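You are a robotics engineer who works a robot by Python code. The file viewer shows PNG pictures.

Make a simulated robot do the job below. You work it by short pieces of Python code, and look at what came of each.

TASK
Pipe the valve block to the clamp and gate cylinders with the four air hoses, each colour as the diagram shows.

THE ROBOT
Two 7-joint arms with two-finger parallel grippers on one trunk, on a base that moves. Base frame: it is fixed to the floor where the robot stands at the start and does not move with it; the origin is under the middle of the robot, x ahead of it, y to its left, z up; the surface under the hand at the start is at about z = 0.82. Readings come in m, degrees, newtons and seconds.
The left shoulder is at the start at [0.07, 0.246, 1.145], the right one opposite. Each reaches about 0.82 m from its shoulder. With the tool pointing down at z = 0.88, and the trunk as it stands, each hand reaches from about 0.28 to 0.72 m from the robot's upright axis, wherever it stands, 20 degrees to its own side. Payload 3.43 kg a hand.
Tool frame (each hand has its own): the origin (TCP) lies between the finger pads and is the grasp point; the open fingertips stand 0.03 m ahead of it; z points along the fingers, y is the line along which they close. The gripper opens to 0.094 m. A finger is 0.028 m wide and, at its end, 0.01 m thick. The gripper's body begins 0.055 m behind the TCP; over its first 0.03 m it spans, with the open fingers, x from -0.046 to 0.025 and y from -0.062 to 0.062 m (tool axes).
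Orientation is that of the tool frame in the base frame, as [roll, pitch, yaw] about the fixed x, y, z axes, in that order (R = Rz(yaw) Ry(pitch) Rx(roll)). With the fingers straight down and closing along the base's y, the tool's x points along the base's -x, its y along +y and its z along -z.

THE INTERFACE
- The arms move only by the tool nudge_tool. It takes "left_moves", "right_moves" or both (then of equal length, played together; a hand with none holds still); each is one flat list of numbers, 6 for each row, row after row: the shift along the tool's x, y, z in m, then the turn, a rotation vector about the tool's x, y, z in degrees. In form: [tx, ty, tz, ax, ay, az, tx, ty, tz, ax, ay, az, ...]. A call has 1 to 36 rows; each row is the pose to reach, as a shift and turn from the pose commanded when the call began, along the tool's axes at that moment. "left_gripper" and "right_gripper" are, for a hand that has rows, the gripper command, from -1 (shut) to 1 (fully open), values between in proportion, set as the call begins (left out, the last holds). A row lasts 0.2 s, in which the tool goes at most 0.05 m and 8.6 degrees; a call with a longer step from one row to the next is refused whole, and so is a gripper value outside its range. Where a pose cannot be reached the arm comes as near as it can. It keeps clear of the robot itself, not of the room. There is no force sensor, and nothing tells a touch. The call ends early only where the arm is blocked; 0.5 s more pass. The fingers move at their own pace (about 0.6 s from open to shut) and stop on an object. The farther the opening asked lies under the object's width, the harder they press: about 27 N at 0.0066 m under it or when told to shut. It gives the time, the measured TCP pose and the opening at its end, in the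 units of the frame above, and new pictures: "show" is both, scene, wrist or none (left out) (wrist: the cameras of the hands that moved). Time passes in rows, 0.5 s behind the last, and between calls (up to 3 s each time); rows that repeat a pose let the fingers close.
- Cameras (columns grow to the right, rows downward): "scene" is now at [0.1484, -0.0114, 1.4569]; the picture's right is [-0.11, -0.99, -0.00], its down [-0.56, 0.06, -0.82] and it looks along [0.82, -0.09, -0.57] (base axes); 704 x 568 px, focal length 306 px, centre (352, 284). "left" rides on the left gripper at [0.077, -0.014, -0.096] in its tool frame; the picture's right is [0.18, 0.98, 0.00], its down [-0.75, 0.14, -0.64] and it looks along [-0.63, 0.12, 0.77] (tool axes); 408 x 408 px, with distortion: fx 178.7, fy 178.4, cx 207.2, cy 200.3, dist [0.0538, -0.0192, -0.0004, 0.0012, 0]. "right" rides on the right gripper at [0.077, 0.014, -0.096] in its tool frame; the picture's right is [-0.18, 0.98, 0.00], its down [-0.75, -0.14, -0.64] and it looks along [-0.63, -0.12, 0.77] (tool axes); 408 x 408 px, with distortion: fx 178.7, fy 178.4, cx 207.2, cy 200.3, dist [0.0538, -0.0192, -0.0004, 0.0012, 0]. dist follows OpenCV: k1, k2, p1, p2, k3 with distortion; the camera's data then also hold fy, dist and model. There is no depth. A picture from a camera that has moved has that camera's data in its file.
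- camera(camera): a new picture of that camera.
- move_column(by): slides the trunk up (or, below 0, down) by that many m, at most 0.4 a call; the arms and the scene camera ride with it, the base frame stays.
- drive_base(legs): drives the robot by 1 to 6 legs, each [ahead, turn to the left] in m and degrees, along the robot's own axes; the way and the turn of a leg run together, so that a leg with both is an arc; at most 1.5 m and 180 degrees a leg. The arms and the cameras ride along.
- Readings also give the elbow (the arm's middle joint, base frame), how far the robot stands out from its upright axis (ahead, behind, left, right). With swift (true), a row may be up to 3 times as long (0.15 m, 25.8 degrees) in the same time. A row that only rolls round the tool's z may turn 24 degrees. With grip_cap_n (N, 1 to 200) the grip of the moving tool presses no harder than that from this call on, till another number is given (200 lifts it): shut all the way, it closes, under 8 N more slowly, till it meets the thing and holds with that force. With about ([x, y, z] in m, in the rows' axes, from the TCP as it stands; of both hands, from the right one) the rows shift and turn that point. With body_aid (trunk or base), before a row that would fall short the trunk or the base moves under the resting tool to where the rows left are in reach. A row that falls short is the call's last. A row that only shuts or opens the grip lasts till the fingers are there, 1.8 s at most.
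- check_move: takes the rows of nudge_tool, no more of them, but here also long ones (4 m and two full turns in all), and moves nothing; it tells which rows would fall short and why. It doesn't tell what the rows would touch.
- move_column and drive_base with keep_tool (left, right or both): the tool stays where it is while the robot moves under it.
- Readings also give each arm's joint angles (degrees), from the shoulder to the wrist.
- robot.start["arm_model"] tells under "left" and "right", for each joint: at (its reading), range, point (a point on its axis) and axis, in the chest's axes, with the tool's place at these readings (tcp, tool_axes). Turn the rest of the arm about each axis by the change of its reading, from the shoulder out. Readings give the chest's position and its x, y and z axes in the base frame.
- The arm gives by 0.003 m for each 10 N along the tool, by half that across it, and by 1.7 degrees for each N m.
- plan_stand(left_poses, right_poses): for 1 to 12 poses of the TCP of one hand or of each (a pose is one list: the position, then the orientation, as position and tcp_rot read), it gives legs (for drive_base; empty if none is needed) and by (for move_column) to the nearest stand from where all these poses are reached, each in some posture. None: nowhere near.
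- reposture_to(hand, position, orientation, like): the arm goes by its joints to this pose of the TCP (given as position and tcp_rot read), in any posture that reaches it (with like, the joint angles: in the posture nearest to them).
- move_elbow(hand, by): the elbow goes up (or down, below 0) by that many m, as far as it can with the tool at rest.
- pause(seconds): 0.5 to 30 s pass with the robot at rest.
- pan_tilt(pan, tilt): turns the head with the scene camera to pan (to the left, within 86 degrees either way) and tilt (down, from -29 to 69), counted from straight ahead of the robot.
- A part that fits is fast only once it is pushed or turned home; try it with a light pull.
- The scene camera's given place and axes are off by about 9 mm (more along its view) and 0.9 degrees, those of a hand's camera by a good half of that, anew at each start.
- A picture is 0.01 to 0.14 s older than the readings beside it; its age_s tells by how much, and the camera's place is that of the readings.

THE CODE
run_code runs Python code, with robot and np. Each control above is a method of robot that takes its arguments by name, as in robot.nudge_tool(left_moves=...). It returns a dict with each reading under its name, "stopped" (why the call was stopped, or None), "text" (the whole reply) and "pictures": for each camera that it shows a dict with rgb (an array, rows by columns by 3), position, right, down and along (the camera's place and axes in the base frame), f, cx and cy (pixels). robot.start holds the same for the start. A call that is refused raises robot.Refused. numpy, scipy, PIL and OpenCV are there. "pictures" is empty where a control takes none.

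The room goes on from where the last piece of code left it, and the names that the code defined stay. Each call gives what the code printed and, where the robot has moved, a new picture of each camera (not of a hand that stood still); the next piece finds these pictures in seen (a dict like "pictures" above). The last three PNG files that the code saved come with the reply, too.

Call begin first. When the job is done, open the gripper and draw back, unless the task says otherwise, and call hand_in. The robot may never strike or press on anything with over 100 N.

Request:
begin()

```text
The code runs in /workdir/runs/start0.
t: 0.0
left_position: [0.5814, 0.1576, 1.1768]
left_tcp_rot: [-180.0, 0.1, -180.0]
left_gripper_width: 0.094
left_joint angles: [145.7, 1.2, 18.2, 62.8, 20.5, -101.9, 47.3]
left_elbow: [0.2567, 0.2415, 1.3697]
right_position: [0.3495, -0.2414, 1.1602]
right_tcp_rot: [179.9, 0.1, -179.9]
right_gripper_width: 0.0938
right_joint angles: [167.4, 60.1, 45.2, 124.2, -9.6, -117.2, 90.9]
right_elbow: [0.127, -0.485, 1.2982]
trunk travel left (down, up): [-0.725, 0.115]
robot x, y, heading: [-0.0031, 0.001, -0.1]
stands out: [0.642, 0.272, 0.309, 0.564]
chest position: [0.0004, -0.0008, 1.144]
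chest axes: [[1.0, 0.0, -0.0001], [0.0, 1.0, 0.0001], [0.0001, -0.0001, 1.0]]
head pan, tilt: [-6.5, 34.5]
at 0 s; pictures: scene, right, left
```

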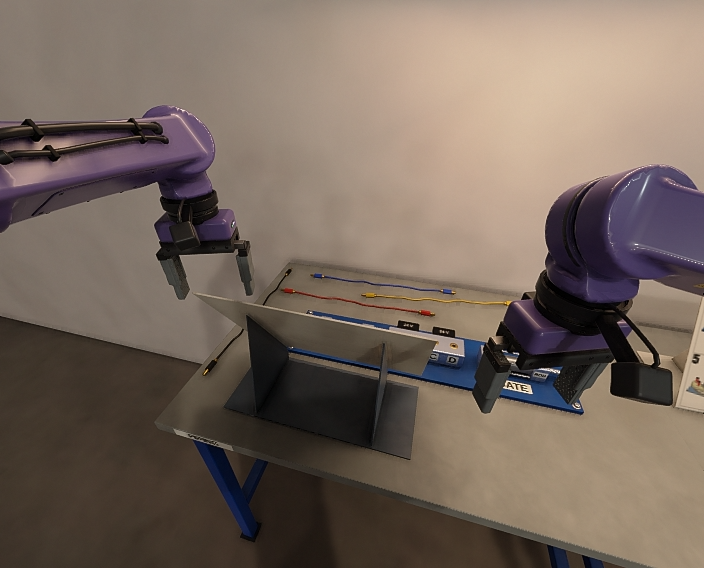

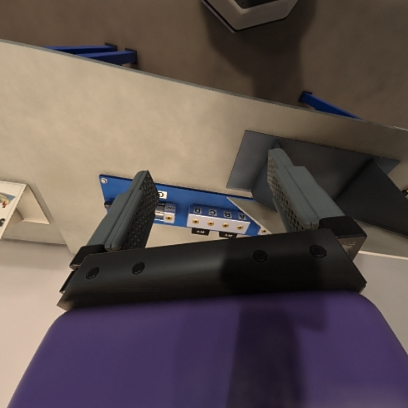

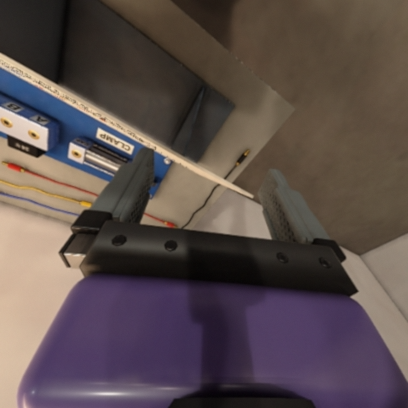

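```python
import numpy as np, cv2
from PIL import Image
print({k:v for k,v in robot.start.items() if k not in('pictures','text')})
P=robot.start['pictures']
for k,v in P.items():
    print(k,{a:b for a,b in v.items() if a!='rgb'})
def save(rgb,name,box=None,s=2):
    im=Image.fromarray(np.asarray(rgb).astype(np.uint8))
    if box: im=im.crop(box)
    im=im.resize((int(im.width*s),int(im.height*s)),Image.LANCZOS)
    im.save(name)
save(P['scene']['rgb'],'a.png',(140,230,704,500),2.5)
```

```text
{'stopped': None, 't': 0.0, 'left_position': [0.5814, 0.1576, 1.1768], 'left_tcp_rot': [-180.0, 0.1, -180.0], 'left_gripper_width': 0.094, 'left_joint angles': [145.7, 1.2, 18.2, 62.8, 20.5, -101.9, 47.3], 'left_elbow': [0.2567, 0.2415, 1.3697], 'right_position': [0.3495, -0.2414, 1.1602], 'right_tcp_rot': [179.9, 0.1, -179.9], 'right_gripper_width': 0.0938, 'right_joint angles': [167.4, 60.1, 45.2, 124.2, -9.6, -117.2, 90.9], 'right_elbow': [0.127, -0.485, 1.2982], 'trunk travel left (down, up)': [-0.725, 0.115], 'robot x, y, heading': [-0.0031, 0.001, -0.1], 'stands out': [0.642, 0.272, 0.309, 0.564], 'chest position': [0.0004, -0.0008, 1.144], 'chest axes': [[1.0, 0.0, -0.0001], [0.0, 1.0, 0.0001], [0.0001, -0.0001, 1.0]], 'head pan, tilt': [-6.5, 34.5], 'arm_model': {'left': {'at': [145.65, 1.18, 18.23, 62.81, 20.5, -101.94, 47.34], 'range': [[-66.0, 170.0], [-23.0, 147.0], [-147.0, 147.0], [2.0, 144.0], [-164.0, 164.0], [-164.0, 164.0], [-172.0, 172.0]], 'point': [[0.0699, 0.1772, 0.0001], [0.0699, 0.2464, 0.0001], [0.1188, 0.2482, 0.0718], [0.2565, 0.2431, 0.2233], [0.3633, 0.2191, 0.2422], [0.5813, 0.158, 0.2207], [0.5813, 0.158, 0.1657]], 'axis': [[0.0, -1.0, 0.0001], [-0.8257, 0.0001, 0.5641], [-0.564, -0.0207, -0.8255], [0.2473, 0.9496, -0.1928], [-0.9585, 0.2689, 0.0946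], [-0.6371, -0.5868, 0.4998], [-0.0005, 0.0, 1.0]], 'slides': [False, False, False, False, False, False, False], 'tcp': [0.5814, 0.158, 0.0307], 'tool_axes': [[-1.0, 0.0, -0.0005], [0.0, 1.0, 0.0], [0.0005, 0.0, -1.0]]}, 'right': {'at': [167.4, 60.06, 45.22, 124.24, -9.64, -117.24, 90.89], 'range': [[-66.0, 170.0], [-23.0, 147.0], [-147.0, 147.0], [2.0, 144.0], [-164.0, 164.0], [-164.0, 164.0], [-172.0, 172.0]], 'point': [[0.0699, -0.177, 0.0001], [0.0699, -0.2462, 0.0001], [0.0793, -0.3214, 0.0424], [0.1257, -0.4865, 0.1544], [0.2082, -0.4183, 0.184], [0.3488, -0.2408, 0.2056], [0.3489, -0.2408, 0.1506]], 'axis': [[0.0, -1.0, 0.0001], [0.9759, 0.0, -0.218], [0.1088, -0.8665, 0.4872], [-0.5597, 0.3517, 0.7504], [0.6179, 0.7805, 0.0951], [0.8669, 0.0152, -0.4982], [0.0023, 0.0009, -1.0]], 'slides': [False, False, False, False, False, False, False], 'tcp': [0.3492, -0.2407, 0.0156], 'tool_axes': [[-1.0, -0.0015, -0.0023], [-0.0015, 1.0, 0.0009], [0.0023, 0.0009, -1.0]]}}}
scene {'position': array([ 0.1484, -0.0114,  1.4569]), 'right': array([-1.141e-01, -9.935e-01, -1.000e-04]), 'down': array([-0.5631,  0.0647, -0.8238]), 'along': array([ 0.8185, -0.0939, -0.5668]), 'f': 305.6, 'cx': 352.0, 'cy': 284.0, 'age_s': 0.03}
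right {'position': array([ 0.2733, -0.2266,  1.2569]), 'right': array([0.1838, 0.983 , 0.0021]), 'down': array([ 0.7533, -0.1422,  0.6422]), 'along': array([ 0.6315, -0.1164, -0.7666]), 'f': 178.7, 'cx': 207.2, 'cy': 200.3, 'fy': 178.4, 'dist': array([ 0.0538, -0.0192, -0.0004,  0.0012,  0.    ]), 'model': 'radial', 'age_s': 0.039}
left {'position': array([0.5047, 0.142 , 1.2724]), 'right': array([-0.1841,  0.9829,  0.001 ]), 'down': array([0.7536, 0.1405, 0.6422]), 'along': array([ 0.6311,  0.119 , -0.7665]), 'f': 178.7, 'cx': 207.2, 'cy': 200.3, 'fy': 178.4, 'dist': array([ 0.0538, -0.0192, -0.0004,  0.0012,  0.    ]), 'model': 'radial', 'age_s': 0.052}
at 0 s; pictures: a.png
```

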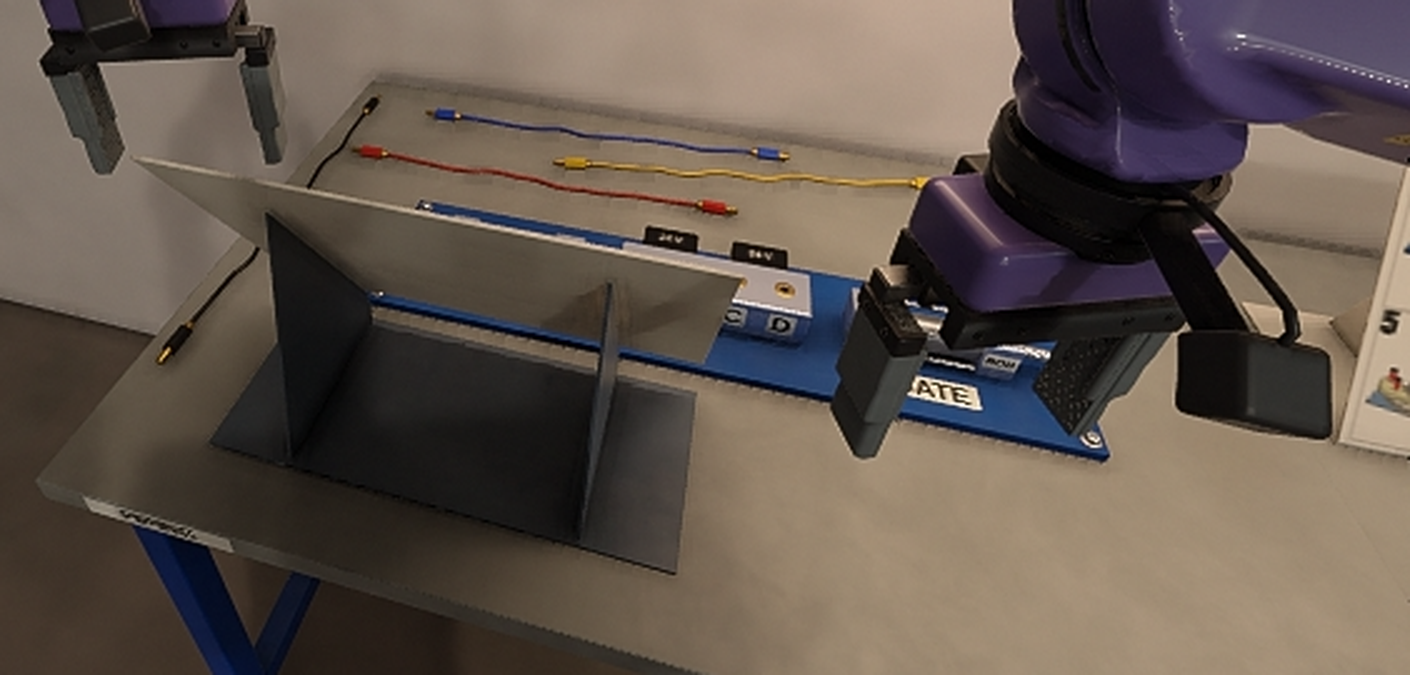

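```python
ims=[]
for p,t in [(-50,30),(50,30)]:
    r=robot.pan_tilt(pan=p,tilt=t)
    save(r['pictures']['scene']['rgb'],f'p{p}.png',None,1.5)
r=robot.pan_tilt(pan=-10,tilt=45)
print(r['text'])
```

```text
t: 5.4
left_position: [0.5814, 0.1576, 1.1768]
left_tcp_rot: [-180.0, 0.1, -180.0]
left_gripper_width: 0.094
left_joint angles: [145.6, 1.2, 18.2, 62.8, 20.5, -101.9, 47.3]
left_elbow: [0.2567, 0.2415, 1.3697]
right_position: [0.3495, -0.2414, 1.1602]
right_tcp_rot: [179.9, 0.1, -179.9]
right_gripper_width: 0.0938
right_joint angles: [167.4, 60.1, 45.2, 124.2, -9.6, -117.2, 90.9]
right_elbow: [0.127, -0.485, 1.2982]
trunk travel left (down, up): [-0.725, 0.115]
robot x, y, heading: [-0.0031, 0.001, -0.1]
stands out: [0.642, 0.272, 0.309, 0.564]
chest position: [0.0005, -0.0008, 1.144]
chest axes: [[1.0, 0.0, -0.0001], [0.0, 1.0, 0.0001], [0.0001, -0.0001, 1.0]]
head pan, tilt: [-9.9, 45.0]
at 5 s; pictures: scene, p-50.png, p50.png
```

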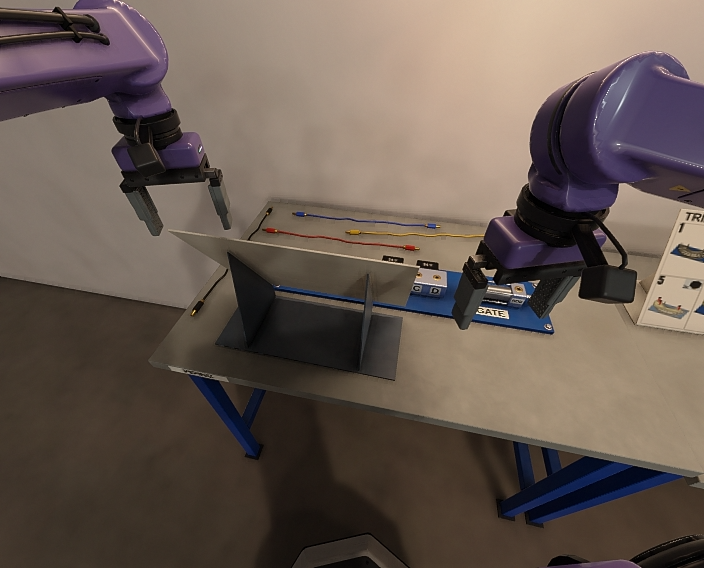

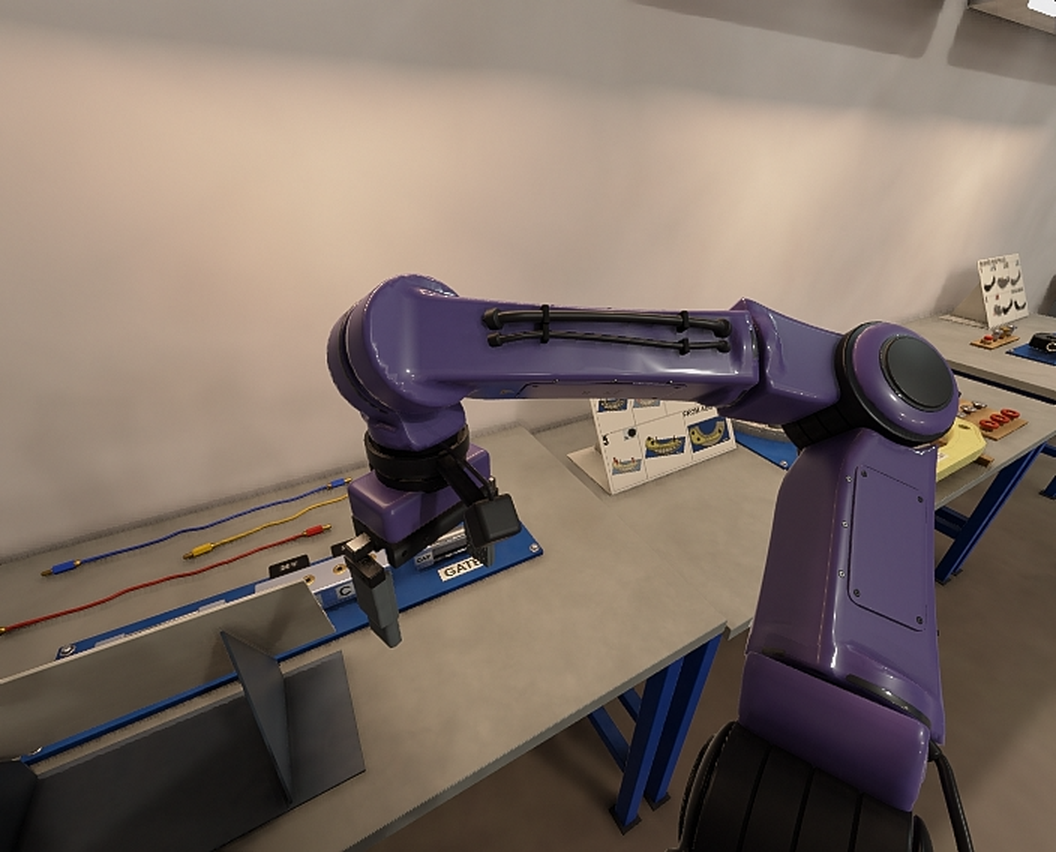

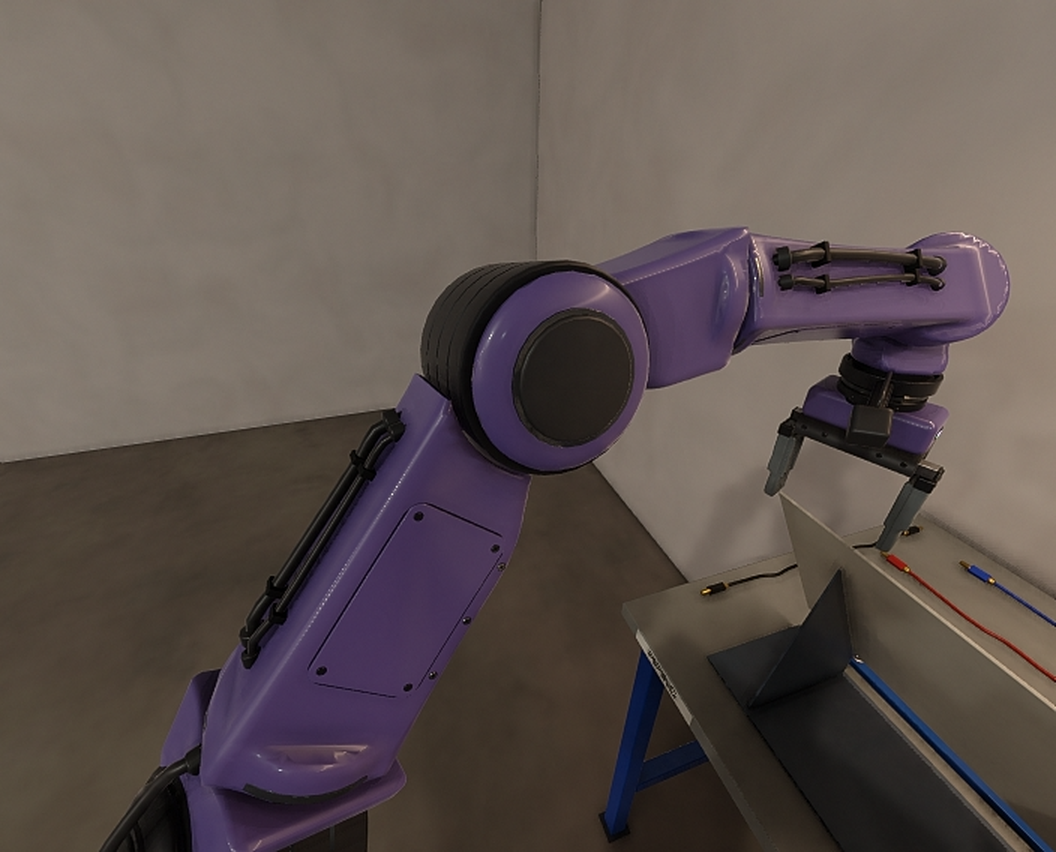

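```python
from scipy.spatial.transform import Rotation as Ro
def ray(pic,u,v):
    if 'dist' in pic and pic.get('dist') is not None:
        K=np.array([[pic['f'],0,pic['cx']],[0,pic.get('fy',pic['f']),pic['cy']],[0,0,1.]])
        x,y=cv2.undistortPoints(np.array([[[u,v]]],float),K,np.array(pic['dist'],float))[0,0]
    else:
        x=(u-pic['cx'])/pic['f']; y=(v-pic['cy'])/pic['f']
    d=np.array(pic['right'])*x+np.array(pic['down'])*y+np.array(pic['along'])
    return np.array(pic['position'],float),d/np.linalg.norm(d)
def onz(pic,u,v,z):
    o,d=ray(pic,u,v); return o+d*(z-o[2])/d[2]
def proj(pic,p):
    q=np.array(p,float)-pic['position']
    c=np.array([q@pic['right'],q@pic['down'],q@pic['along']])
    if 'dist' in pic and pic.get('dist') is not None:
        K=np.array([[pic['f'],0,pic['cx']],[0,pic.get('fy',pic['f']),pic['cy']],[0,0,1.]])
        return cv2.projectPoints(c.reshape(1,1,3),np.zeros(3),np.zeros(3),K,np.array(pic['dist'],float))[0][0,0]
    return np.array([pic['cx']+pic['f']*c[0]/c[2],pic['cy']+pic['f']*c[1]/c[2]])
def tri(obs):
    A=np.zeros((3,3));b=np.zeros(3);rs=[]
    for pic,u,v in obs:
        o,d=ray(pic,u,v);M=np.eye(3)-np.outer(d,d);A+=M;b+=M@o;rs.append((o,M))
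    p=np.linalg.solve(A,b)
    return p,[float(np.linalg.norm(M@(p-o))) for o,M in rs]
np.set_printoptions(precision=4,suppress=True,linewidth=160)
S=P['scene']
for n,(u,v) in dict(tFL=(156,423),tBL=(290,262),tF=(600,551),baseFL=(224,407),baseFR=(410,459),baseBR=(418,387),plateFR=(583,413),plateBL=(307,311),plateFL=(288,350),
   blk1=(206,372),blk2=(289,271),red1=(286,290),red2=(428,313),blue1=(316,276),blue2=(449,292),yel1=(368,295),yel2=(510,304)).items():
    print(n,onz(S,u,v,0.82))
print(tri([(S,193,293),(P['left'],254,196)]))
```

```text
tFL [0.5784 0.3761 0.82  ]
tBL [1.2556 0.1179 0.82  ]
tF [ 0.2642 -0.429   0.82  ]
baseFL [0.6019 0.2355 0.82  ]
baseFR [ 0.4393 -0.1619  0.82  ]
baseBR [ 0.604  -0.2276  0.82  ]
plateFR [ 0.4928 -0.5807  0.82  ]
plateBL [0.9307 0.0465 0.82  ]
plateFL [0.7649 0.0982 0.82  ]
blk1 [0.7115 0.305  0.82  ]
blk2 [1.1856 0.1182 0.82  ]
red1 [1.0575 0.1218 0.82  ]
red2 [ 0.8758 -0.342   0.82  ]
blue1 [1.1374 0.0136 0.82  ]
blue2 [ 0.9792 -0.4525  0.82  ]
yel1 [ 0.9944 -0.1647  0.82  ]
yel2 [ 0.8898 -0.6304  0.82  ]
(array([0.5897, 0.2022, 1.1541]), [0.003796905606604621, 0.0037969056066043945])
at 5 s; pictures: none, as the robot has not moved
```

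```python
print(tri([(S,437,342),(P['right'],226,197)]))
save(P['right']['rgb'],'a.png',None,3)
save(P['left']['rgb'],'b.png',None,3)
```

```text
(array([ 0.5113, -0.2233,  1.0207]), [0.035187981287958164, 0.035187981287958255])
at 5 s; pictures: a.png, b.png
```

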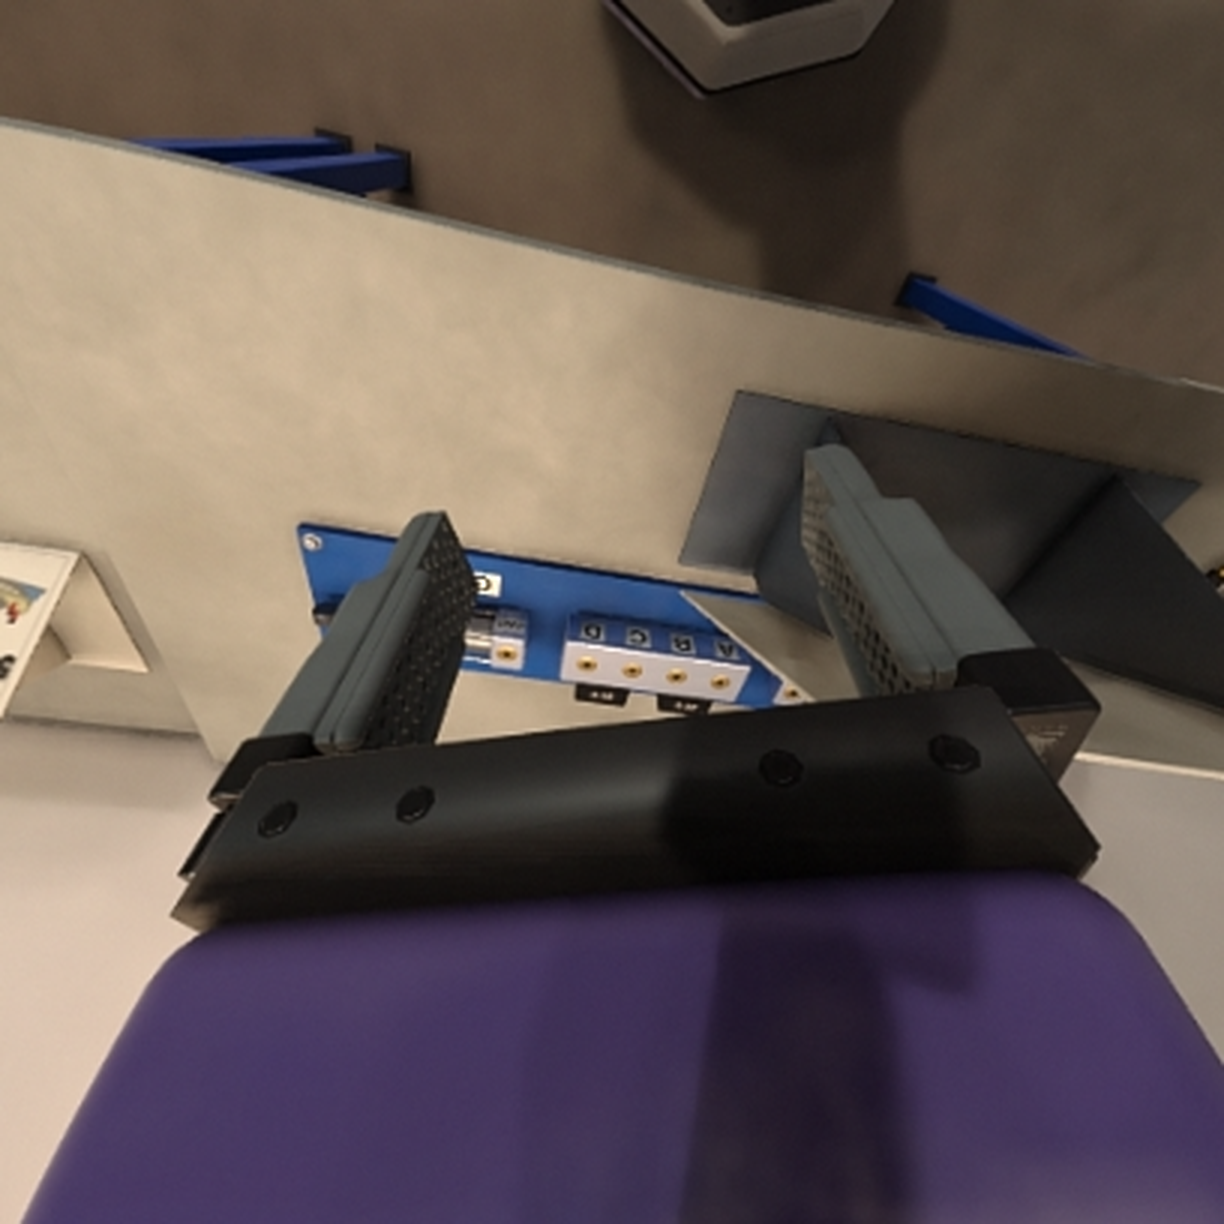

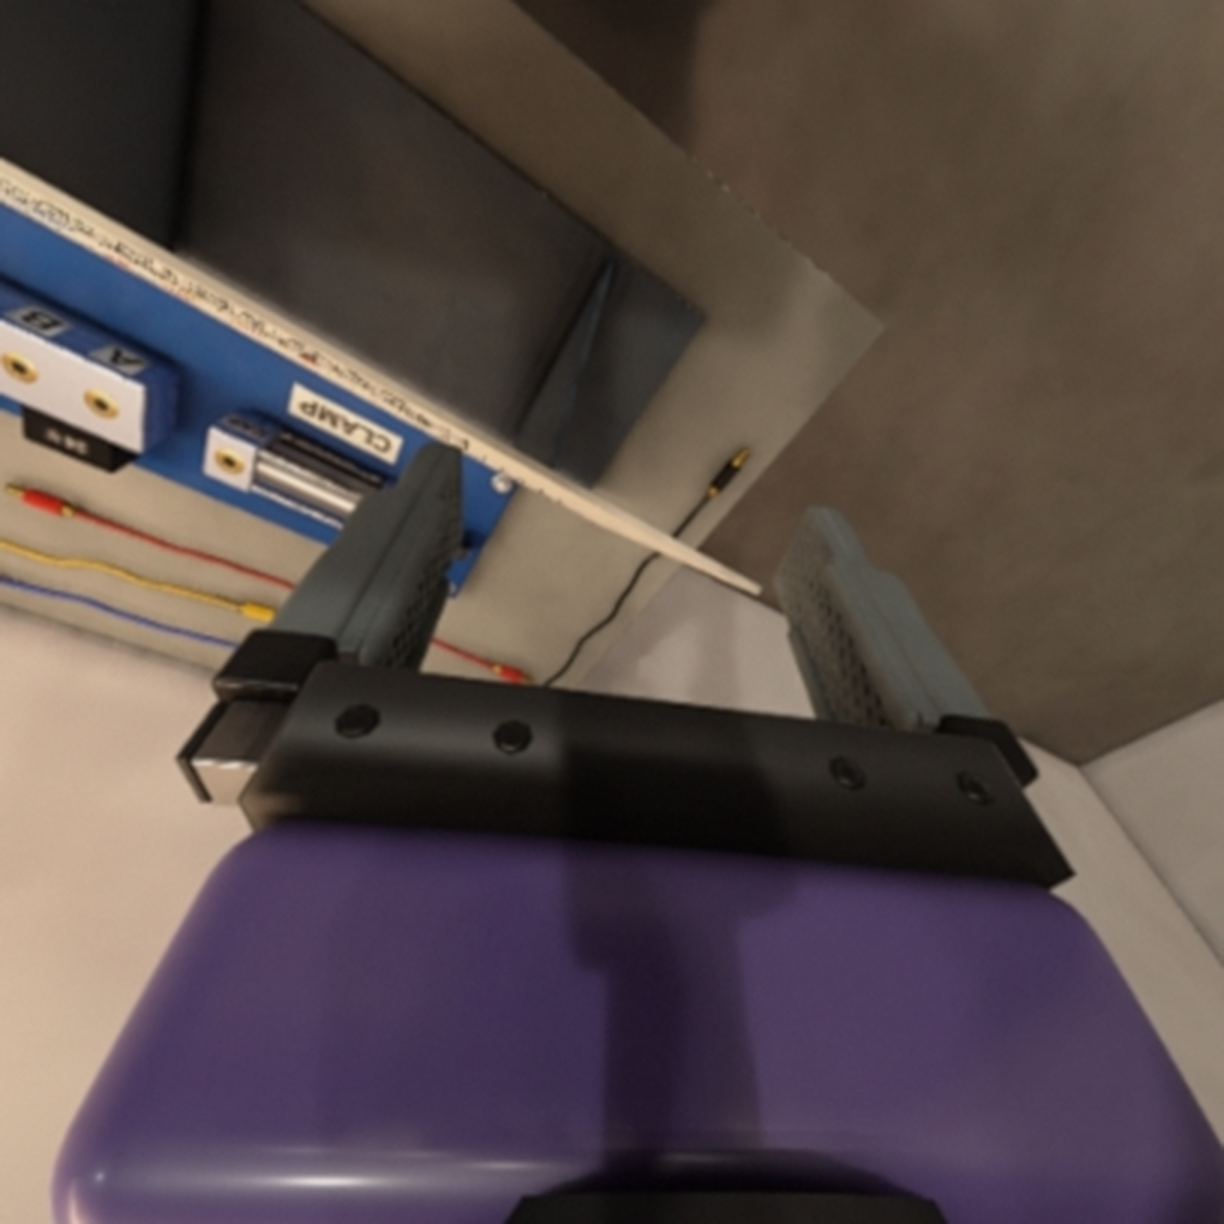

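```python
S0=robot.camera(camera='scene')['pictures']['scene']
r=robot.move_column(by=0.11)
print(r['text'])
S1=robot.camera(camera='scene')['pictures']['scene']
L1=robot.camera(camera='left')['pictures']['left']
R1=robot.camera(camera='right')['pictures']['right']
save(S0['rgb'],'a.png',(140,180,600,420),3)
save(S1['rgb'],'b.png',(140,180,600,460),3)
```

```text
t: 7.3
left_position: [0.5824, 0.1575, 1.2852]
left_tcp_rot: [-180.0, 0.1, -180.0]
left_gripper_width: 0.094
left_joint angles: [145.6, 1.2, 18.3, 62.7, 20.5, -102.0, 47.5]
left_elbow: [0.2573, 0.2427, 1.4775]
right_position: [0.3487, -0.2414, 1.2687]
right_tcp_rot: [179.9, 0.1, -179.9]
right_gripper_width: 0.0938
right_joint angles: [167.5, 60.1, 45.1, 124.3, -9.7, -117.2, 90.8]
right_elbow: [0.1226, -0.4867, 1.409]
trunk travel left (down, up): [-0.835, 0.005]
robot x, y, heading: [-0.0031, 0.001, -0.1]
stands out: [0.643, 0.272, 0.309, 0.564]
chest position: [0.0001, 0.0001, 1.2548]
chest axes: [[1.0, 0.0, -0.0004], [0.0, 1.0, 0.0002], [0.0004, -0.0002, 1.0]]
head pan, tilt: [-9.9, 45.0]
at 7 s; pictures: scene, right, left, a.png, b.png
```

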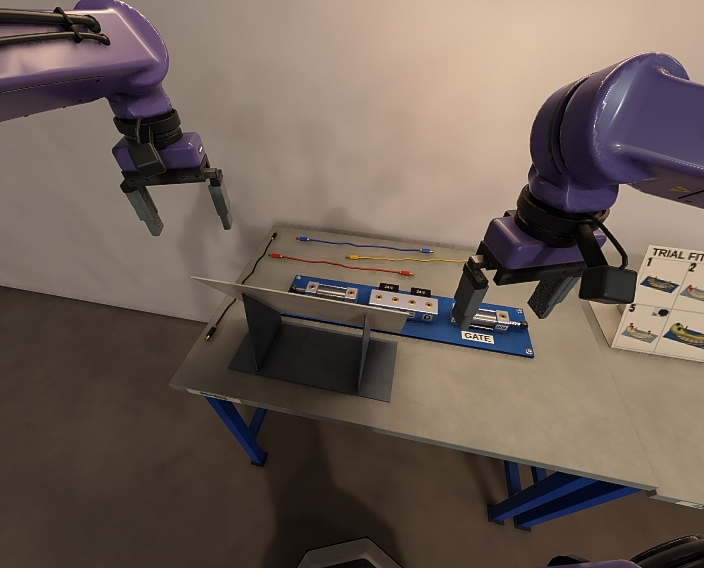

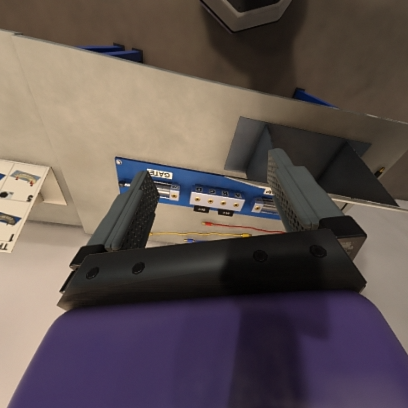

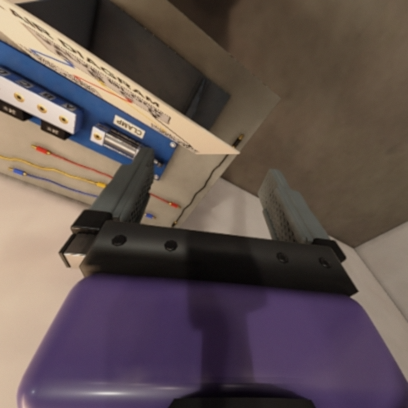

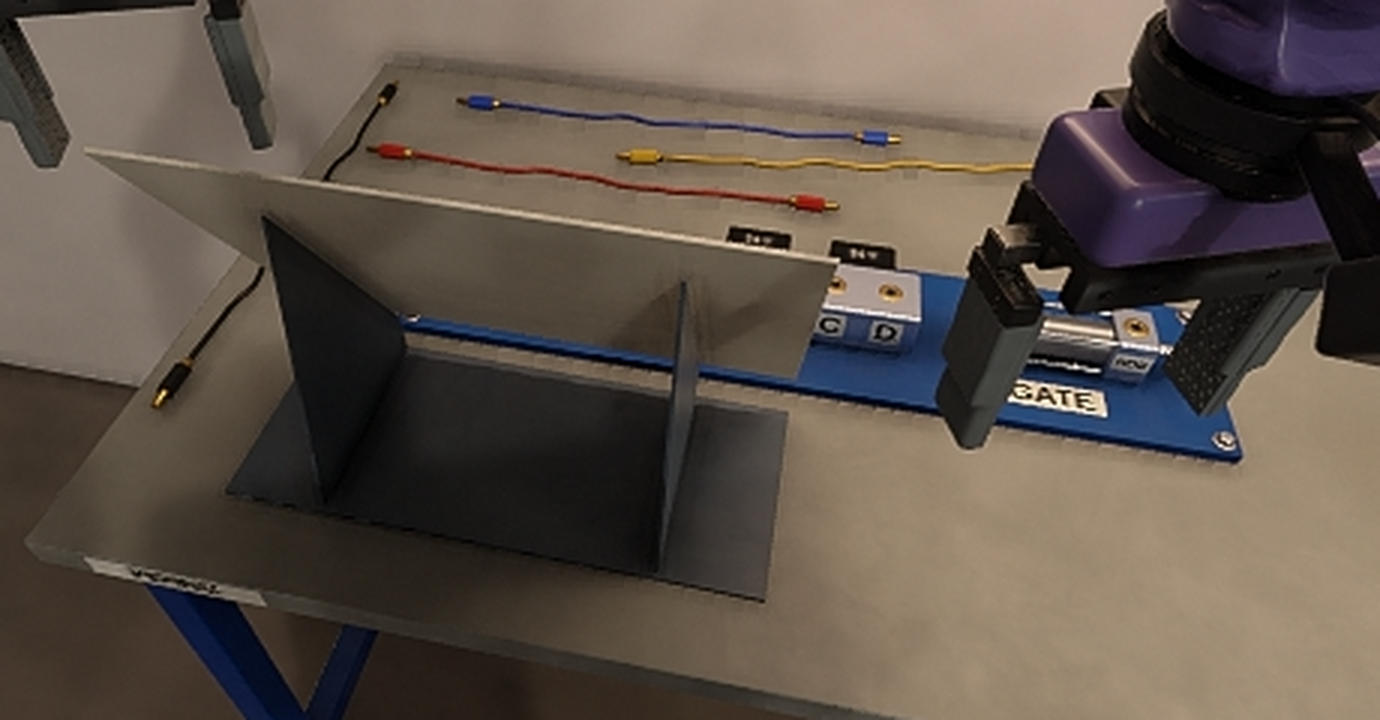

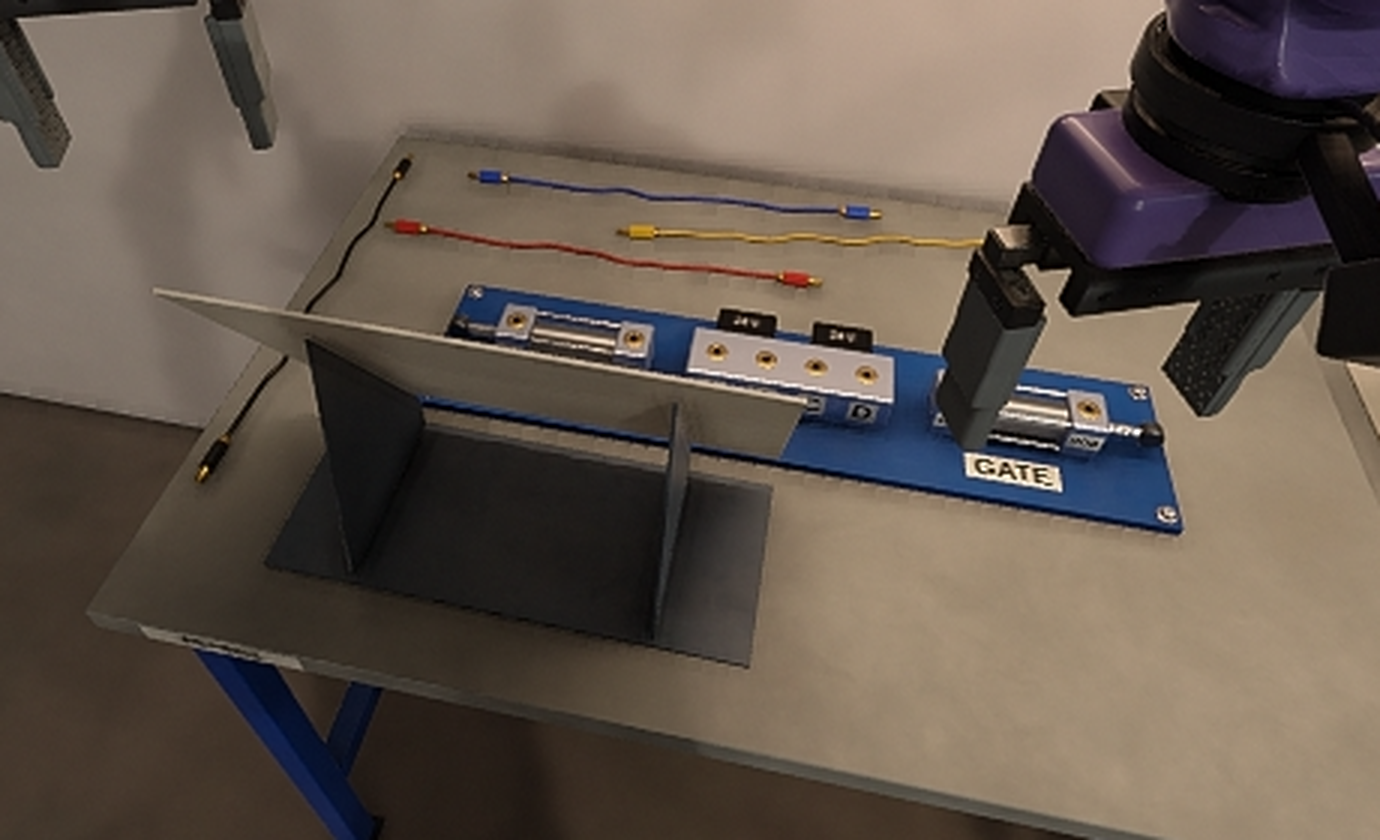

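```python
def c0(x,y): return (140+x/3-0.33,180+y/3-0.33)
for n,a,b in [('boardTL',(87,150),(154,290)),('boardTR',(837,262),(808,399)),('boardBR',(797,377),(781,457)),('baseFL',(226,491),(264,563)),('baseFR',(765,600),(749,665)),('baseBR',(786,412),(772,487)),
  ('plateFR',(1240,459),(1183,531)),('portD',(890,292),(867,374)),('gateRod',(1135,326),(1089,408)),('tFL',(25,545),(87,612)),('tBL',(388,62),(403,134)),('redR',(808,203),(795,279)),('blueL',(482,103),(490,177))]:
    p,e=tri([(S0,*c0(*a)),(S1,*c0(*b))]); print(n,p,np.round(e[0],4))
print(tri([(P['left'],254,196),(L1,240,153),(S1,*c0(154,290))]))
```

```text
boardTL [0.6239 0.2201 1.1344] 0.001
boardTR [ 0.4671 -0.1769  1.1258] 0.0002
boardBR [ 0.6008 -0.2284  0.8746] 0.0004
baseFL [0.6029 0.2343 0.8263] 0.0006
baseFR [ 0.4423 -0.162   0.8214] 0.001
baseBR [ 0.5945 -0.2218  0.8385] 0.0001
plateFR [ 0.493  -0.5773  0.8258] 0.0002
portD [ 0.6754 -0.335   0.8826] 0.0003
gateRod [ 0.5979 -0.522   0.8851] 0.0003
tFL [0.5855 0.3812 0.818 ] 0.0007
tBL [1.2378 0.1165 0.8357] 0.0
redR [ 0.8628 -0.3253  0.8376] 0.0001
blueL [1.115  0.004  0.8388] 0.0012
(array([0.5999, 0.2058, 1.1505]), [0.006932860676326256, 0.003184583927714891, 0.005369425924963192])
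at 7 s; pictures: none, as the robot has not moved
```

```python
AM=robot.start['arm_model']
st={k:v for k,v in r.items()}
def upd(r):
    global st
    st={**st,**{k:v for k,v in r.items() if k!='pictures'}}
    return r
def pose(h):
    return np.array(st[h+'_position'],float),Ro.from_euler('xyz',st[h+'_tcp_rot'],degrees=True).as_matrix()
def fk(h,q):
    m=AM[h]; R=np.eye(3); t=np.zeros(3); pts=[]; axs=[]
    for i in range(7):
        p=np.array(m['point'][i]); a=np.array(m['axis'][i]); a=a/np.linalg.norm(a)
        pts.append(R@p+t); axs.append(R@a)
        Ri=Ro.from_rotvec(a*np.radians(q[i]-m['at'][i])).as_matrix()
        t=R@(p-Ri@p)+t; R=R@Ri
    return R@np.array(m['tcp'])+t, R@np.array(m['tool_axes']).T, np.array(pts), np.array(axs)
def chest():
    return np.array(st['chest position']),np.array(st['chest axes']).T
for h in('left','right'):
    p,R,pts,axs=fk(h,st[h+'_joint angles']); c,C=chest()
    print(h,C@p+c,pose(h)[0]); print(pts@C.T+c)
    print(np.linalg.norm(pts[3]-pts[1]),np.linalg.norm(pts[5]-pts[3]),np.linalg.norm(p-pts[5]))
TH=np.radians(-21.3); O=np.array([0.58,0.378,0]); 
B=Ro.from_euler('z',TH).as_matrix()
def tob(p): return B.T@(np.array(p)-O)
def tow(p): return B@np.array(p,float)+O
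CMD={h:pose(h) for h in('left','right')}
def sync():
    for h in('left','right'): CMD[h]=pose(h)
def rows_for(h,way,ds=0.04,da=7.5,start=None):
    p0,R0=CMD[h] if start is None else start
    rows=[];pc,Rc=p0,R0
    for (p,R) in way:
        p=np.array(p,float); rv=Ro.from_matrix(Rc.T@R).as_rotvec()
        n=max(1,int(np.ceil(max(np.linalg.norm(p-pc)/ds,np.degrees(np.linalg.norm(rv))/da)-1e-9)))
        for k in range(1,n+1):
            rows.append((pc+(p-pc)*k/n, Rc@Ro.from_rotvec(rv*k/n).as_matrix()))
        pc,Rc=p,R
    return rows
def flat(h,rows):
    p0,R0=CMD[h]; out=[]
    for p,R in rows:
        out+=list(R0.T@(p-p0))+list(np.degrees(Ro.from_matrix(R0.T@R).as_rotvec()))
    return [float(x) for x in out]
def check(h,way):
    return robot.check_move(**{h+'_moves':flat(h,way)})['text']
def go(h,way,ds=0.04,da=7.5,grip=None,show='none',quiet=False,**kw):
    rows=rows_for(h,way,ds,da); r=None
    while rows:
        ch,rows=rows[:36],rows[36:]
        a={h+'_moves':flat(h,ch),'show':show if not rows else 'none',**kw}
        if grip is not None: a[h+'_gripper']=float(grip)
        r=upd(robot.nudge_tool(**a)); CMD[h]=ch[-1]
        p,R=pose(h); e=np.linalg.norm(p-CMD[h][0]); ea=np.degrees(np.linalg.norm(Ro.from_matrix(R.T@CMD[h][1]).as_rotvec()))
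        if r['stopped'] or e>0.012 or ea>4:
            print('!! STOP',r['stopped'],'err',e,ea); print(r['text']); CMD[h]=pose(h); r['bad']=True; return r
    if not quiet: print(h,'at bench',tob(p),'err',(B.T@(p-CMD[h][0])*1000).round(1),round(ea,2),'w',st[h+'_gripper_width'],'q',st[h+'_joint angles'],'elbow',tob(st[h+'_elbow']))
    return r
def cam(c): 
    r=robot.camera(camera=c); return r['pictures'][c]
def toolR(z,x):
    # bench-frame z axis and (approx) x axis -> world rotation
    z=np.array(z,float);z/=np.linalg.norm(z);x=np.array(x,float);x=x-z*(x@z);x/=np.linalg.norm(x)
    return B@np.column_stack([x,np.cross(z,x),z])
p,R=pose('right')
for ang in(150,-150):
    print(check('right',[(p,R@Ro.from_euler('z',ang,degrees=True).as_matrix())]))
```

```text
left [0.5817 0.1579 1.2856] [0.5824 0.1575 1.2852]
[[0.07   0.1773 1.2549]
 [0.07   0.2465 1.2549]
 [0.119  0.2483 1.3266]
 [0.2569 0.2432 1.4779]
 [0.3637 0.2192 1.4969]
 [0.5816 0.158  1.4756]
 [0.5816 0.1579 1.4206]]
0.2909444816843095 0.3357734504096475 0.19000002631580604
right [ 0.3492 -0.2409  1.27  ] [ 0.3487 -0.2414  1.2687]
[[ 0.07   -0.1769  1.2548]
 [ 0.07   -0.2461  1.2548]
 [ 0.0793 -0.3213  1.2971]
 [ 0.1256 -0.4866  1.4089]
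 [ 0.2081 -0.4184  1.4385]
 [ 0.3488 -0.241   1.46  ]
 [ 0.3489 -0.241   1.405 ]]
0.2909745957845443 0.3358028350119553 0.1900004473674723
right hand would fall short: row 1 (row 1: joint 1, 7 at its end (1 is at the shoulder); short by 0.001 m and 66.0 degrees; another posture of the arm reaches the last pose; with body_aid the robot looks for a place from which the rows are in reach)
every row is in reach
at 7 s; pictures: scene
```

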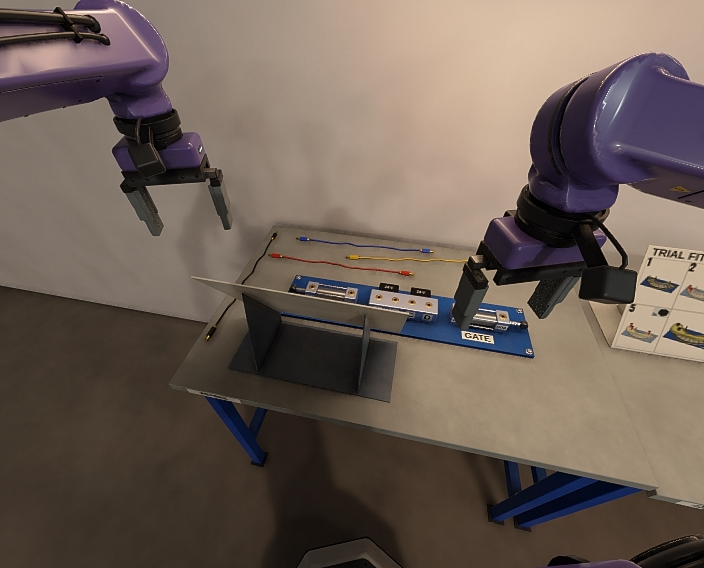

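```python
p,R=pose('right')
R1_=R@Ro.from_euler('z',-100,degrees=True).as_matrix()
R2_=R@Ro.from_euler('z',-200,degrees=True).as_matrix()
r=go('right',[(p+[0.05,0,0],R1_),(p+[0.1,0,0],R2_)],da=8)
print(r['text'])
```

```text
right at bench [ 0.103  -0.624   1.2692] err [0.3 0.8 0.5] 0.26 w 0.0938 q [114.4, 55.8, 95.1, 104.0, -12.8, -143.6, -90.9] elbow [-0.0093 -0.9122  1.3345]
t: 12.9
left_position: [0.5823, 0.1564, 1.2848]
left_tcp_rot: [-180.0, 0.1, -180.0]
left_gripper_width: 0.094
left_joint angles: [145.6, 1.2, 18.4, 62.4, 20.6, -102.4, 47.6]
left_elbow: [0.2585, 0.2451, 1.476]
right_position: [0.4493, -0.2408, 1.2692]
right_tcp_rot: [180.0, 0.1, 20.2]
right_gripper_width: 0.0938
right_joint angles: [114.4, 55.8, 95.1, 104.0, -12.8, -143.6, -90.9]
right_elbow: [0.24, -0.4685, 1.3345]
right joints allow a turn about the tool's z of: [310.0, -100.0]
trunk travel left (down, up): [-0.835, 0.005]
robot x, y, heading: [-0.0031, 0.001, -0.1]
stands out: [0.642, 0.272, 0.309, 0.539]
chest position: [0.0005, -0.0008, 1.2536]
chest axes: [[1.0, 0.0, -0.0003], [0.0, 1.0, 0.0001], [0.0003, -0.0001, 1.0]]
head pan, tilt: [-9.9, 45.0]
at 13 s; pictures: scene, right
```

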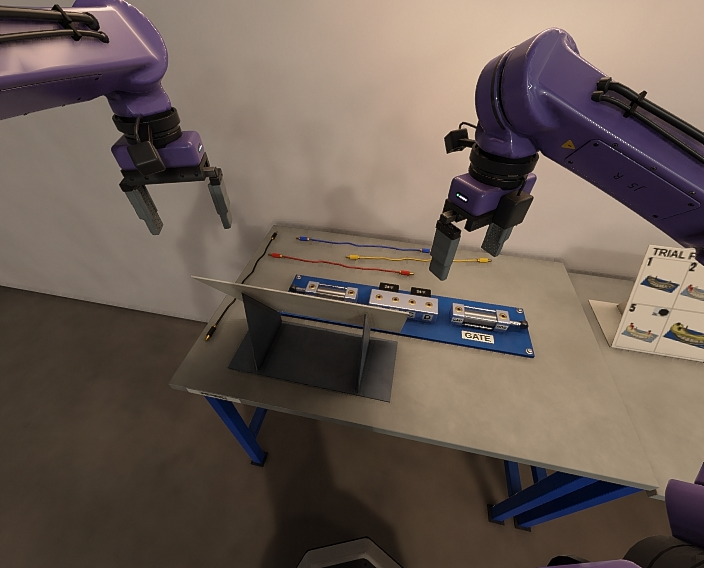

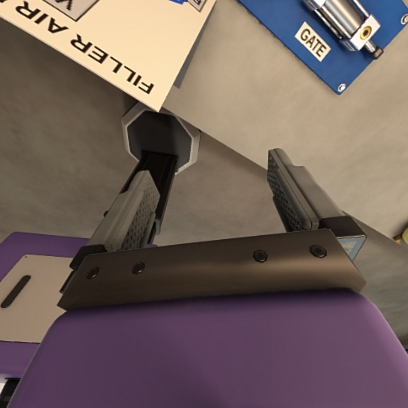

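```python
Rb0=seen['right']
w=[(tow([0.25,-0.52,1.23]),toolR([0,0,-1],[1,-0.15,0]))]
print(check('right',w))
r=go('right',w,show='wrist')
D1=r['pictures']['right']
save(np.rot90(D1['rgb'],2),'a.png',(0,150,408,408),3.5)
```

```text
every row is in reach
right at bench [ 0.2515 -0.5193  1.2315] err [1.5 0.7 1.5] 0.23 w 0.0938 q [107.4, 24.4, 88.6, 54.6, -33.0, -130.6, -71.6] elbow [ 0.0315 -0.7616  1.3398]
at 16 s; pictures: scene, right, a.png
```

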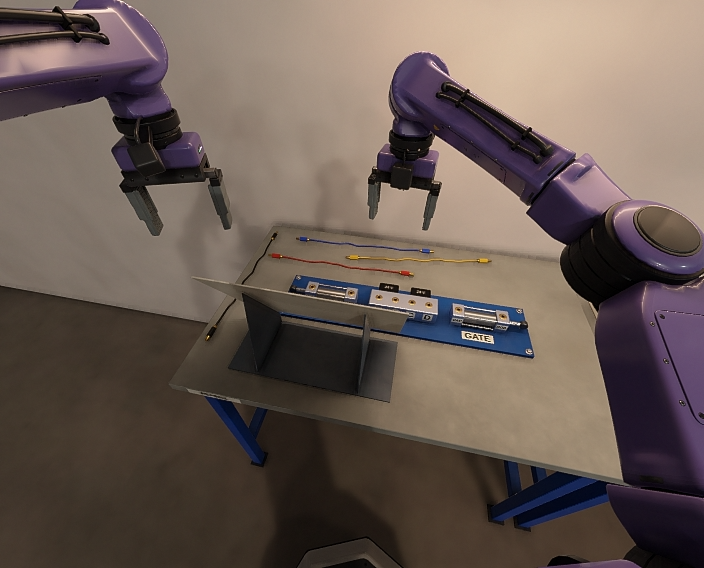

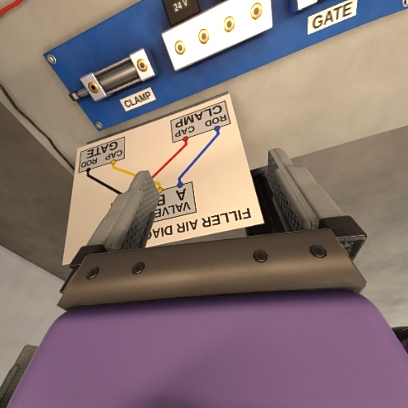

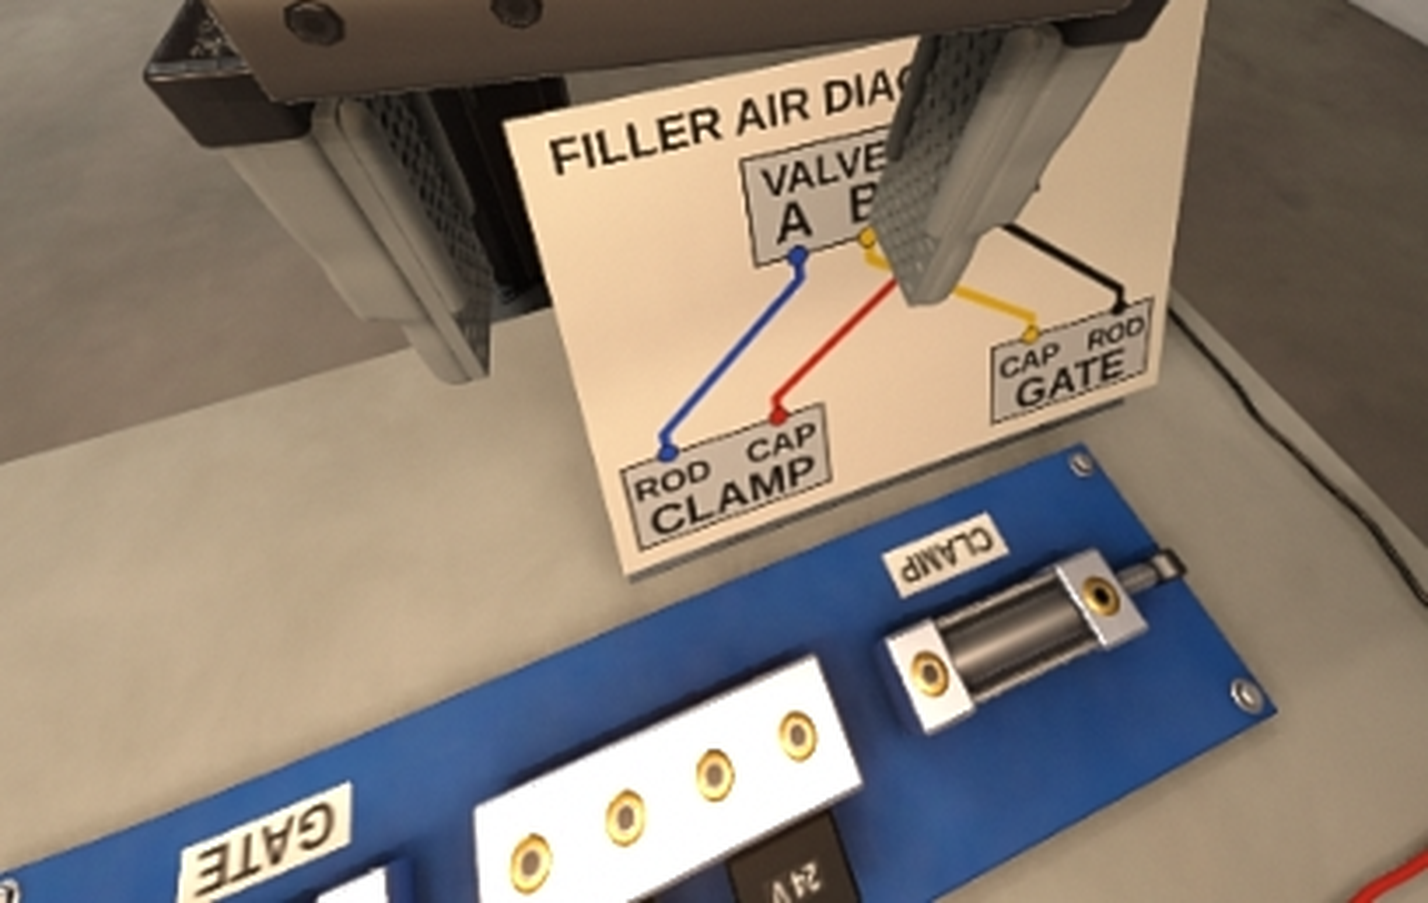

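```python
w=[(tow([0.25,-0.50,1.23]),toolR([-0.1,0.1,-1],[1,-0.9,0]))]
print(check('right',w))
r=go('right',w,show='wrist')
D2=r['pictures']['right']
save(np.rot90(D2['rgb'],2),'a.png',(0,150,408,408),3.5)
```

```text
every row is in reach
right at bench [ 0.2507 -0.4999  1.2318] err [0.7 0.1 1.8] 0.16 w 0.0938 q [109.2, 20.6, 82.7, 46.5, -23.5, -126.8, -43.9] elbow [ 0.0267 -0.7394  1.3431]
at 18 s; pictures: scene, right, a.png
```

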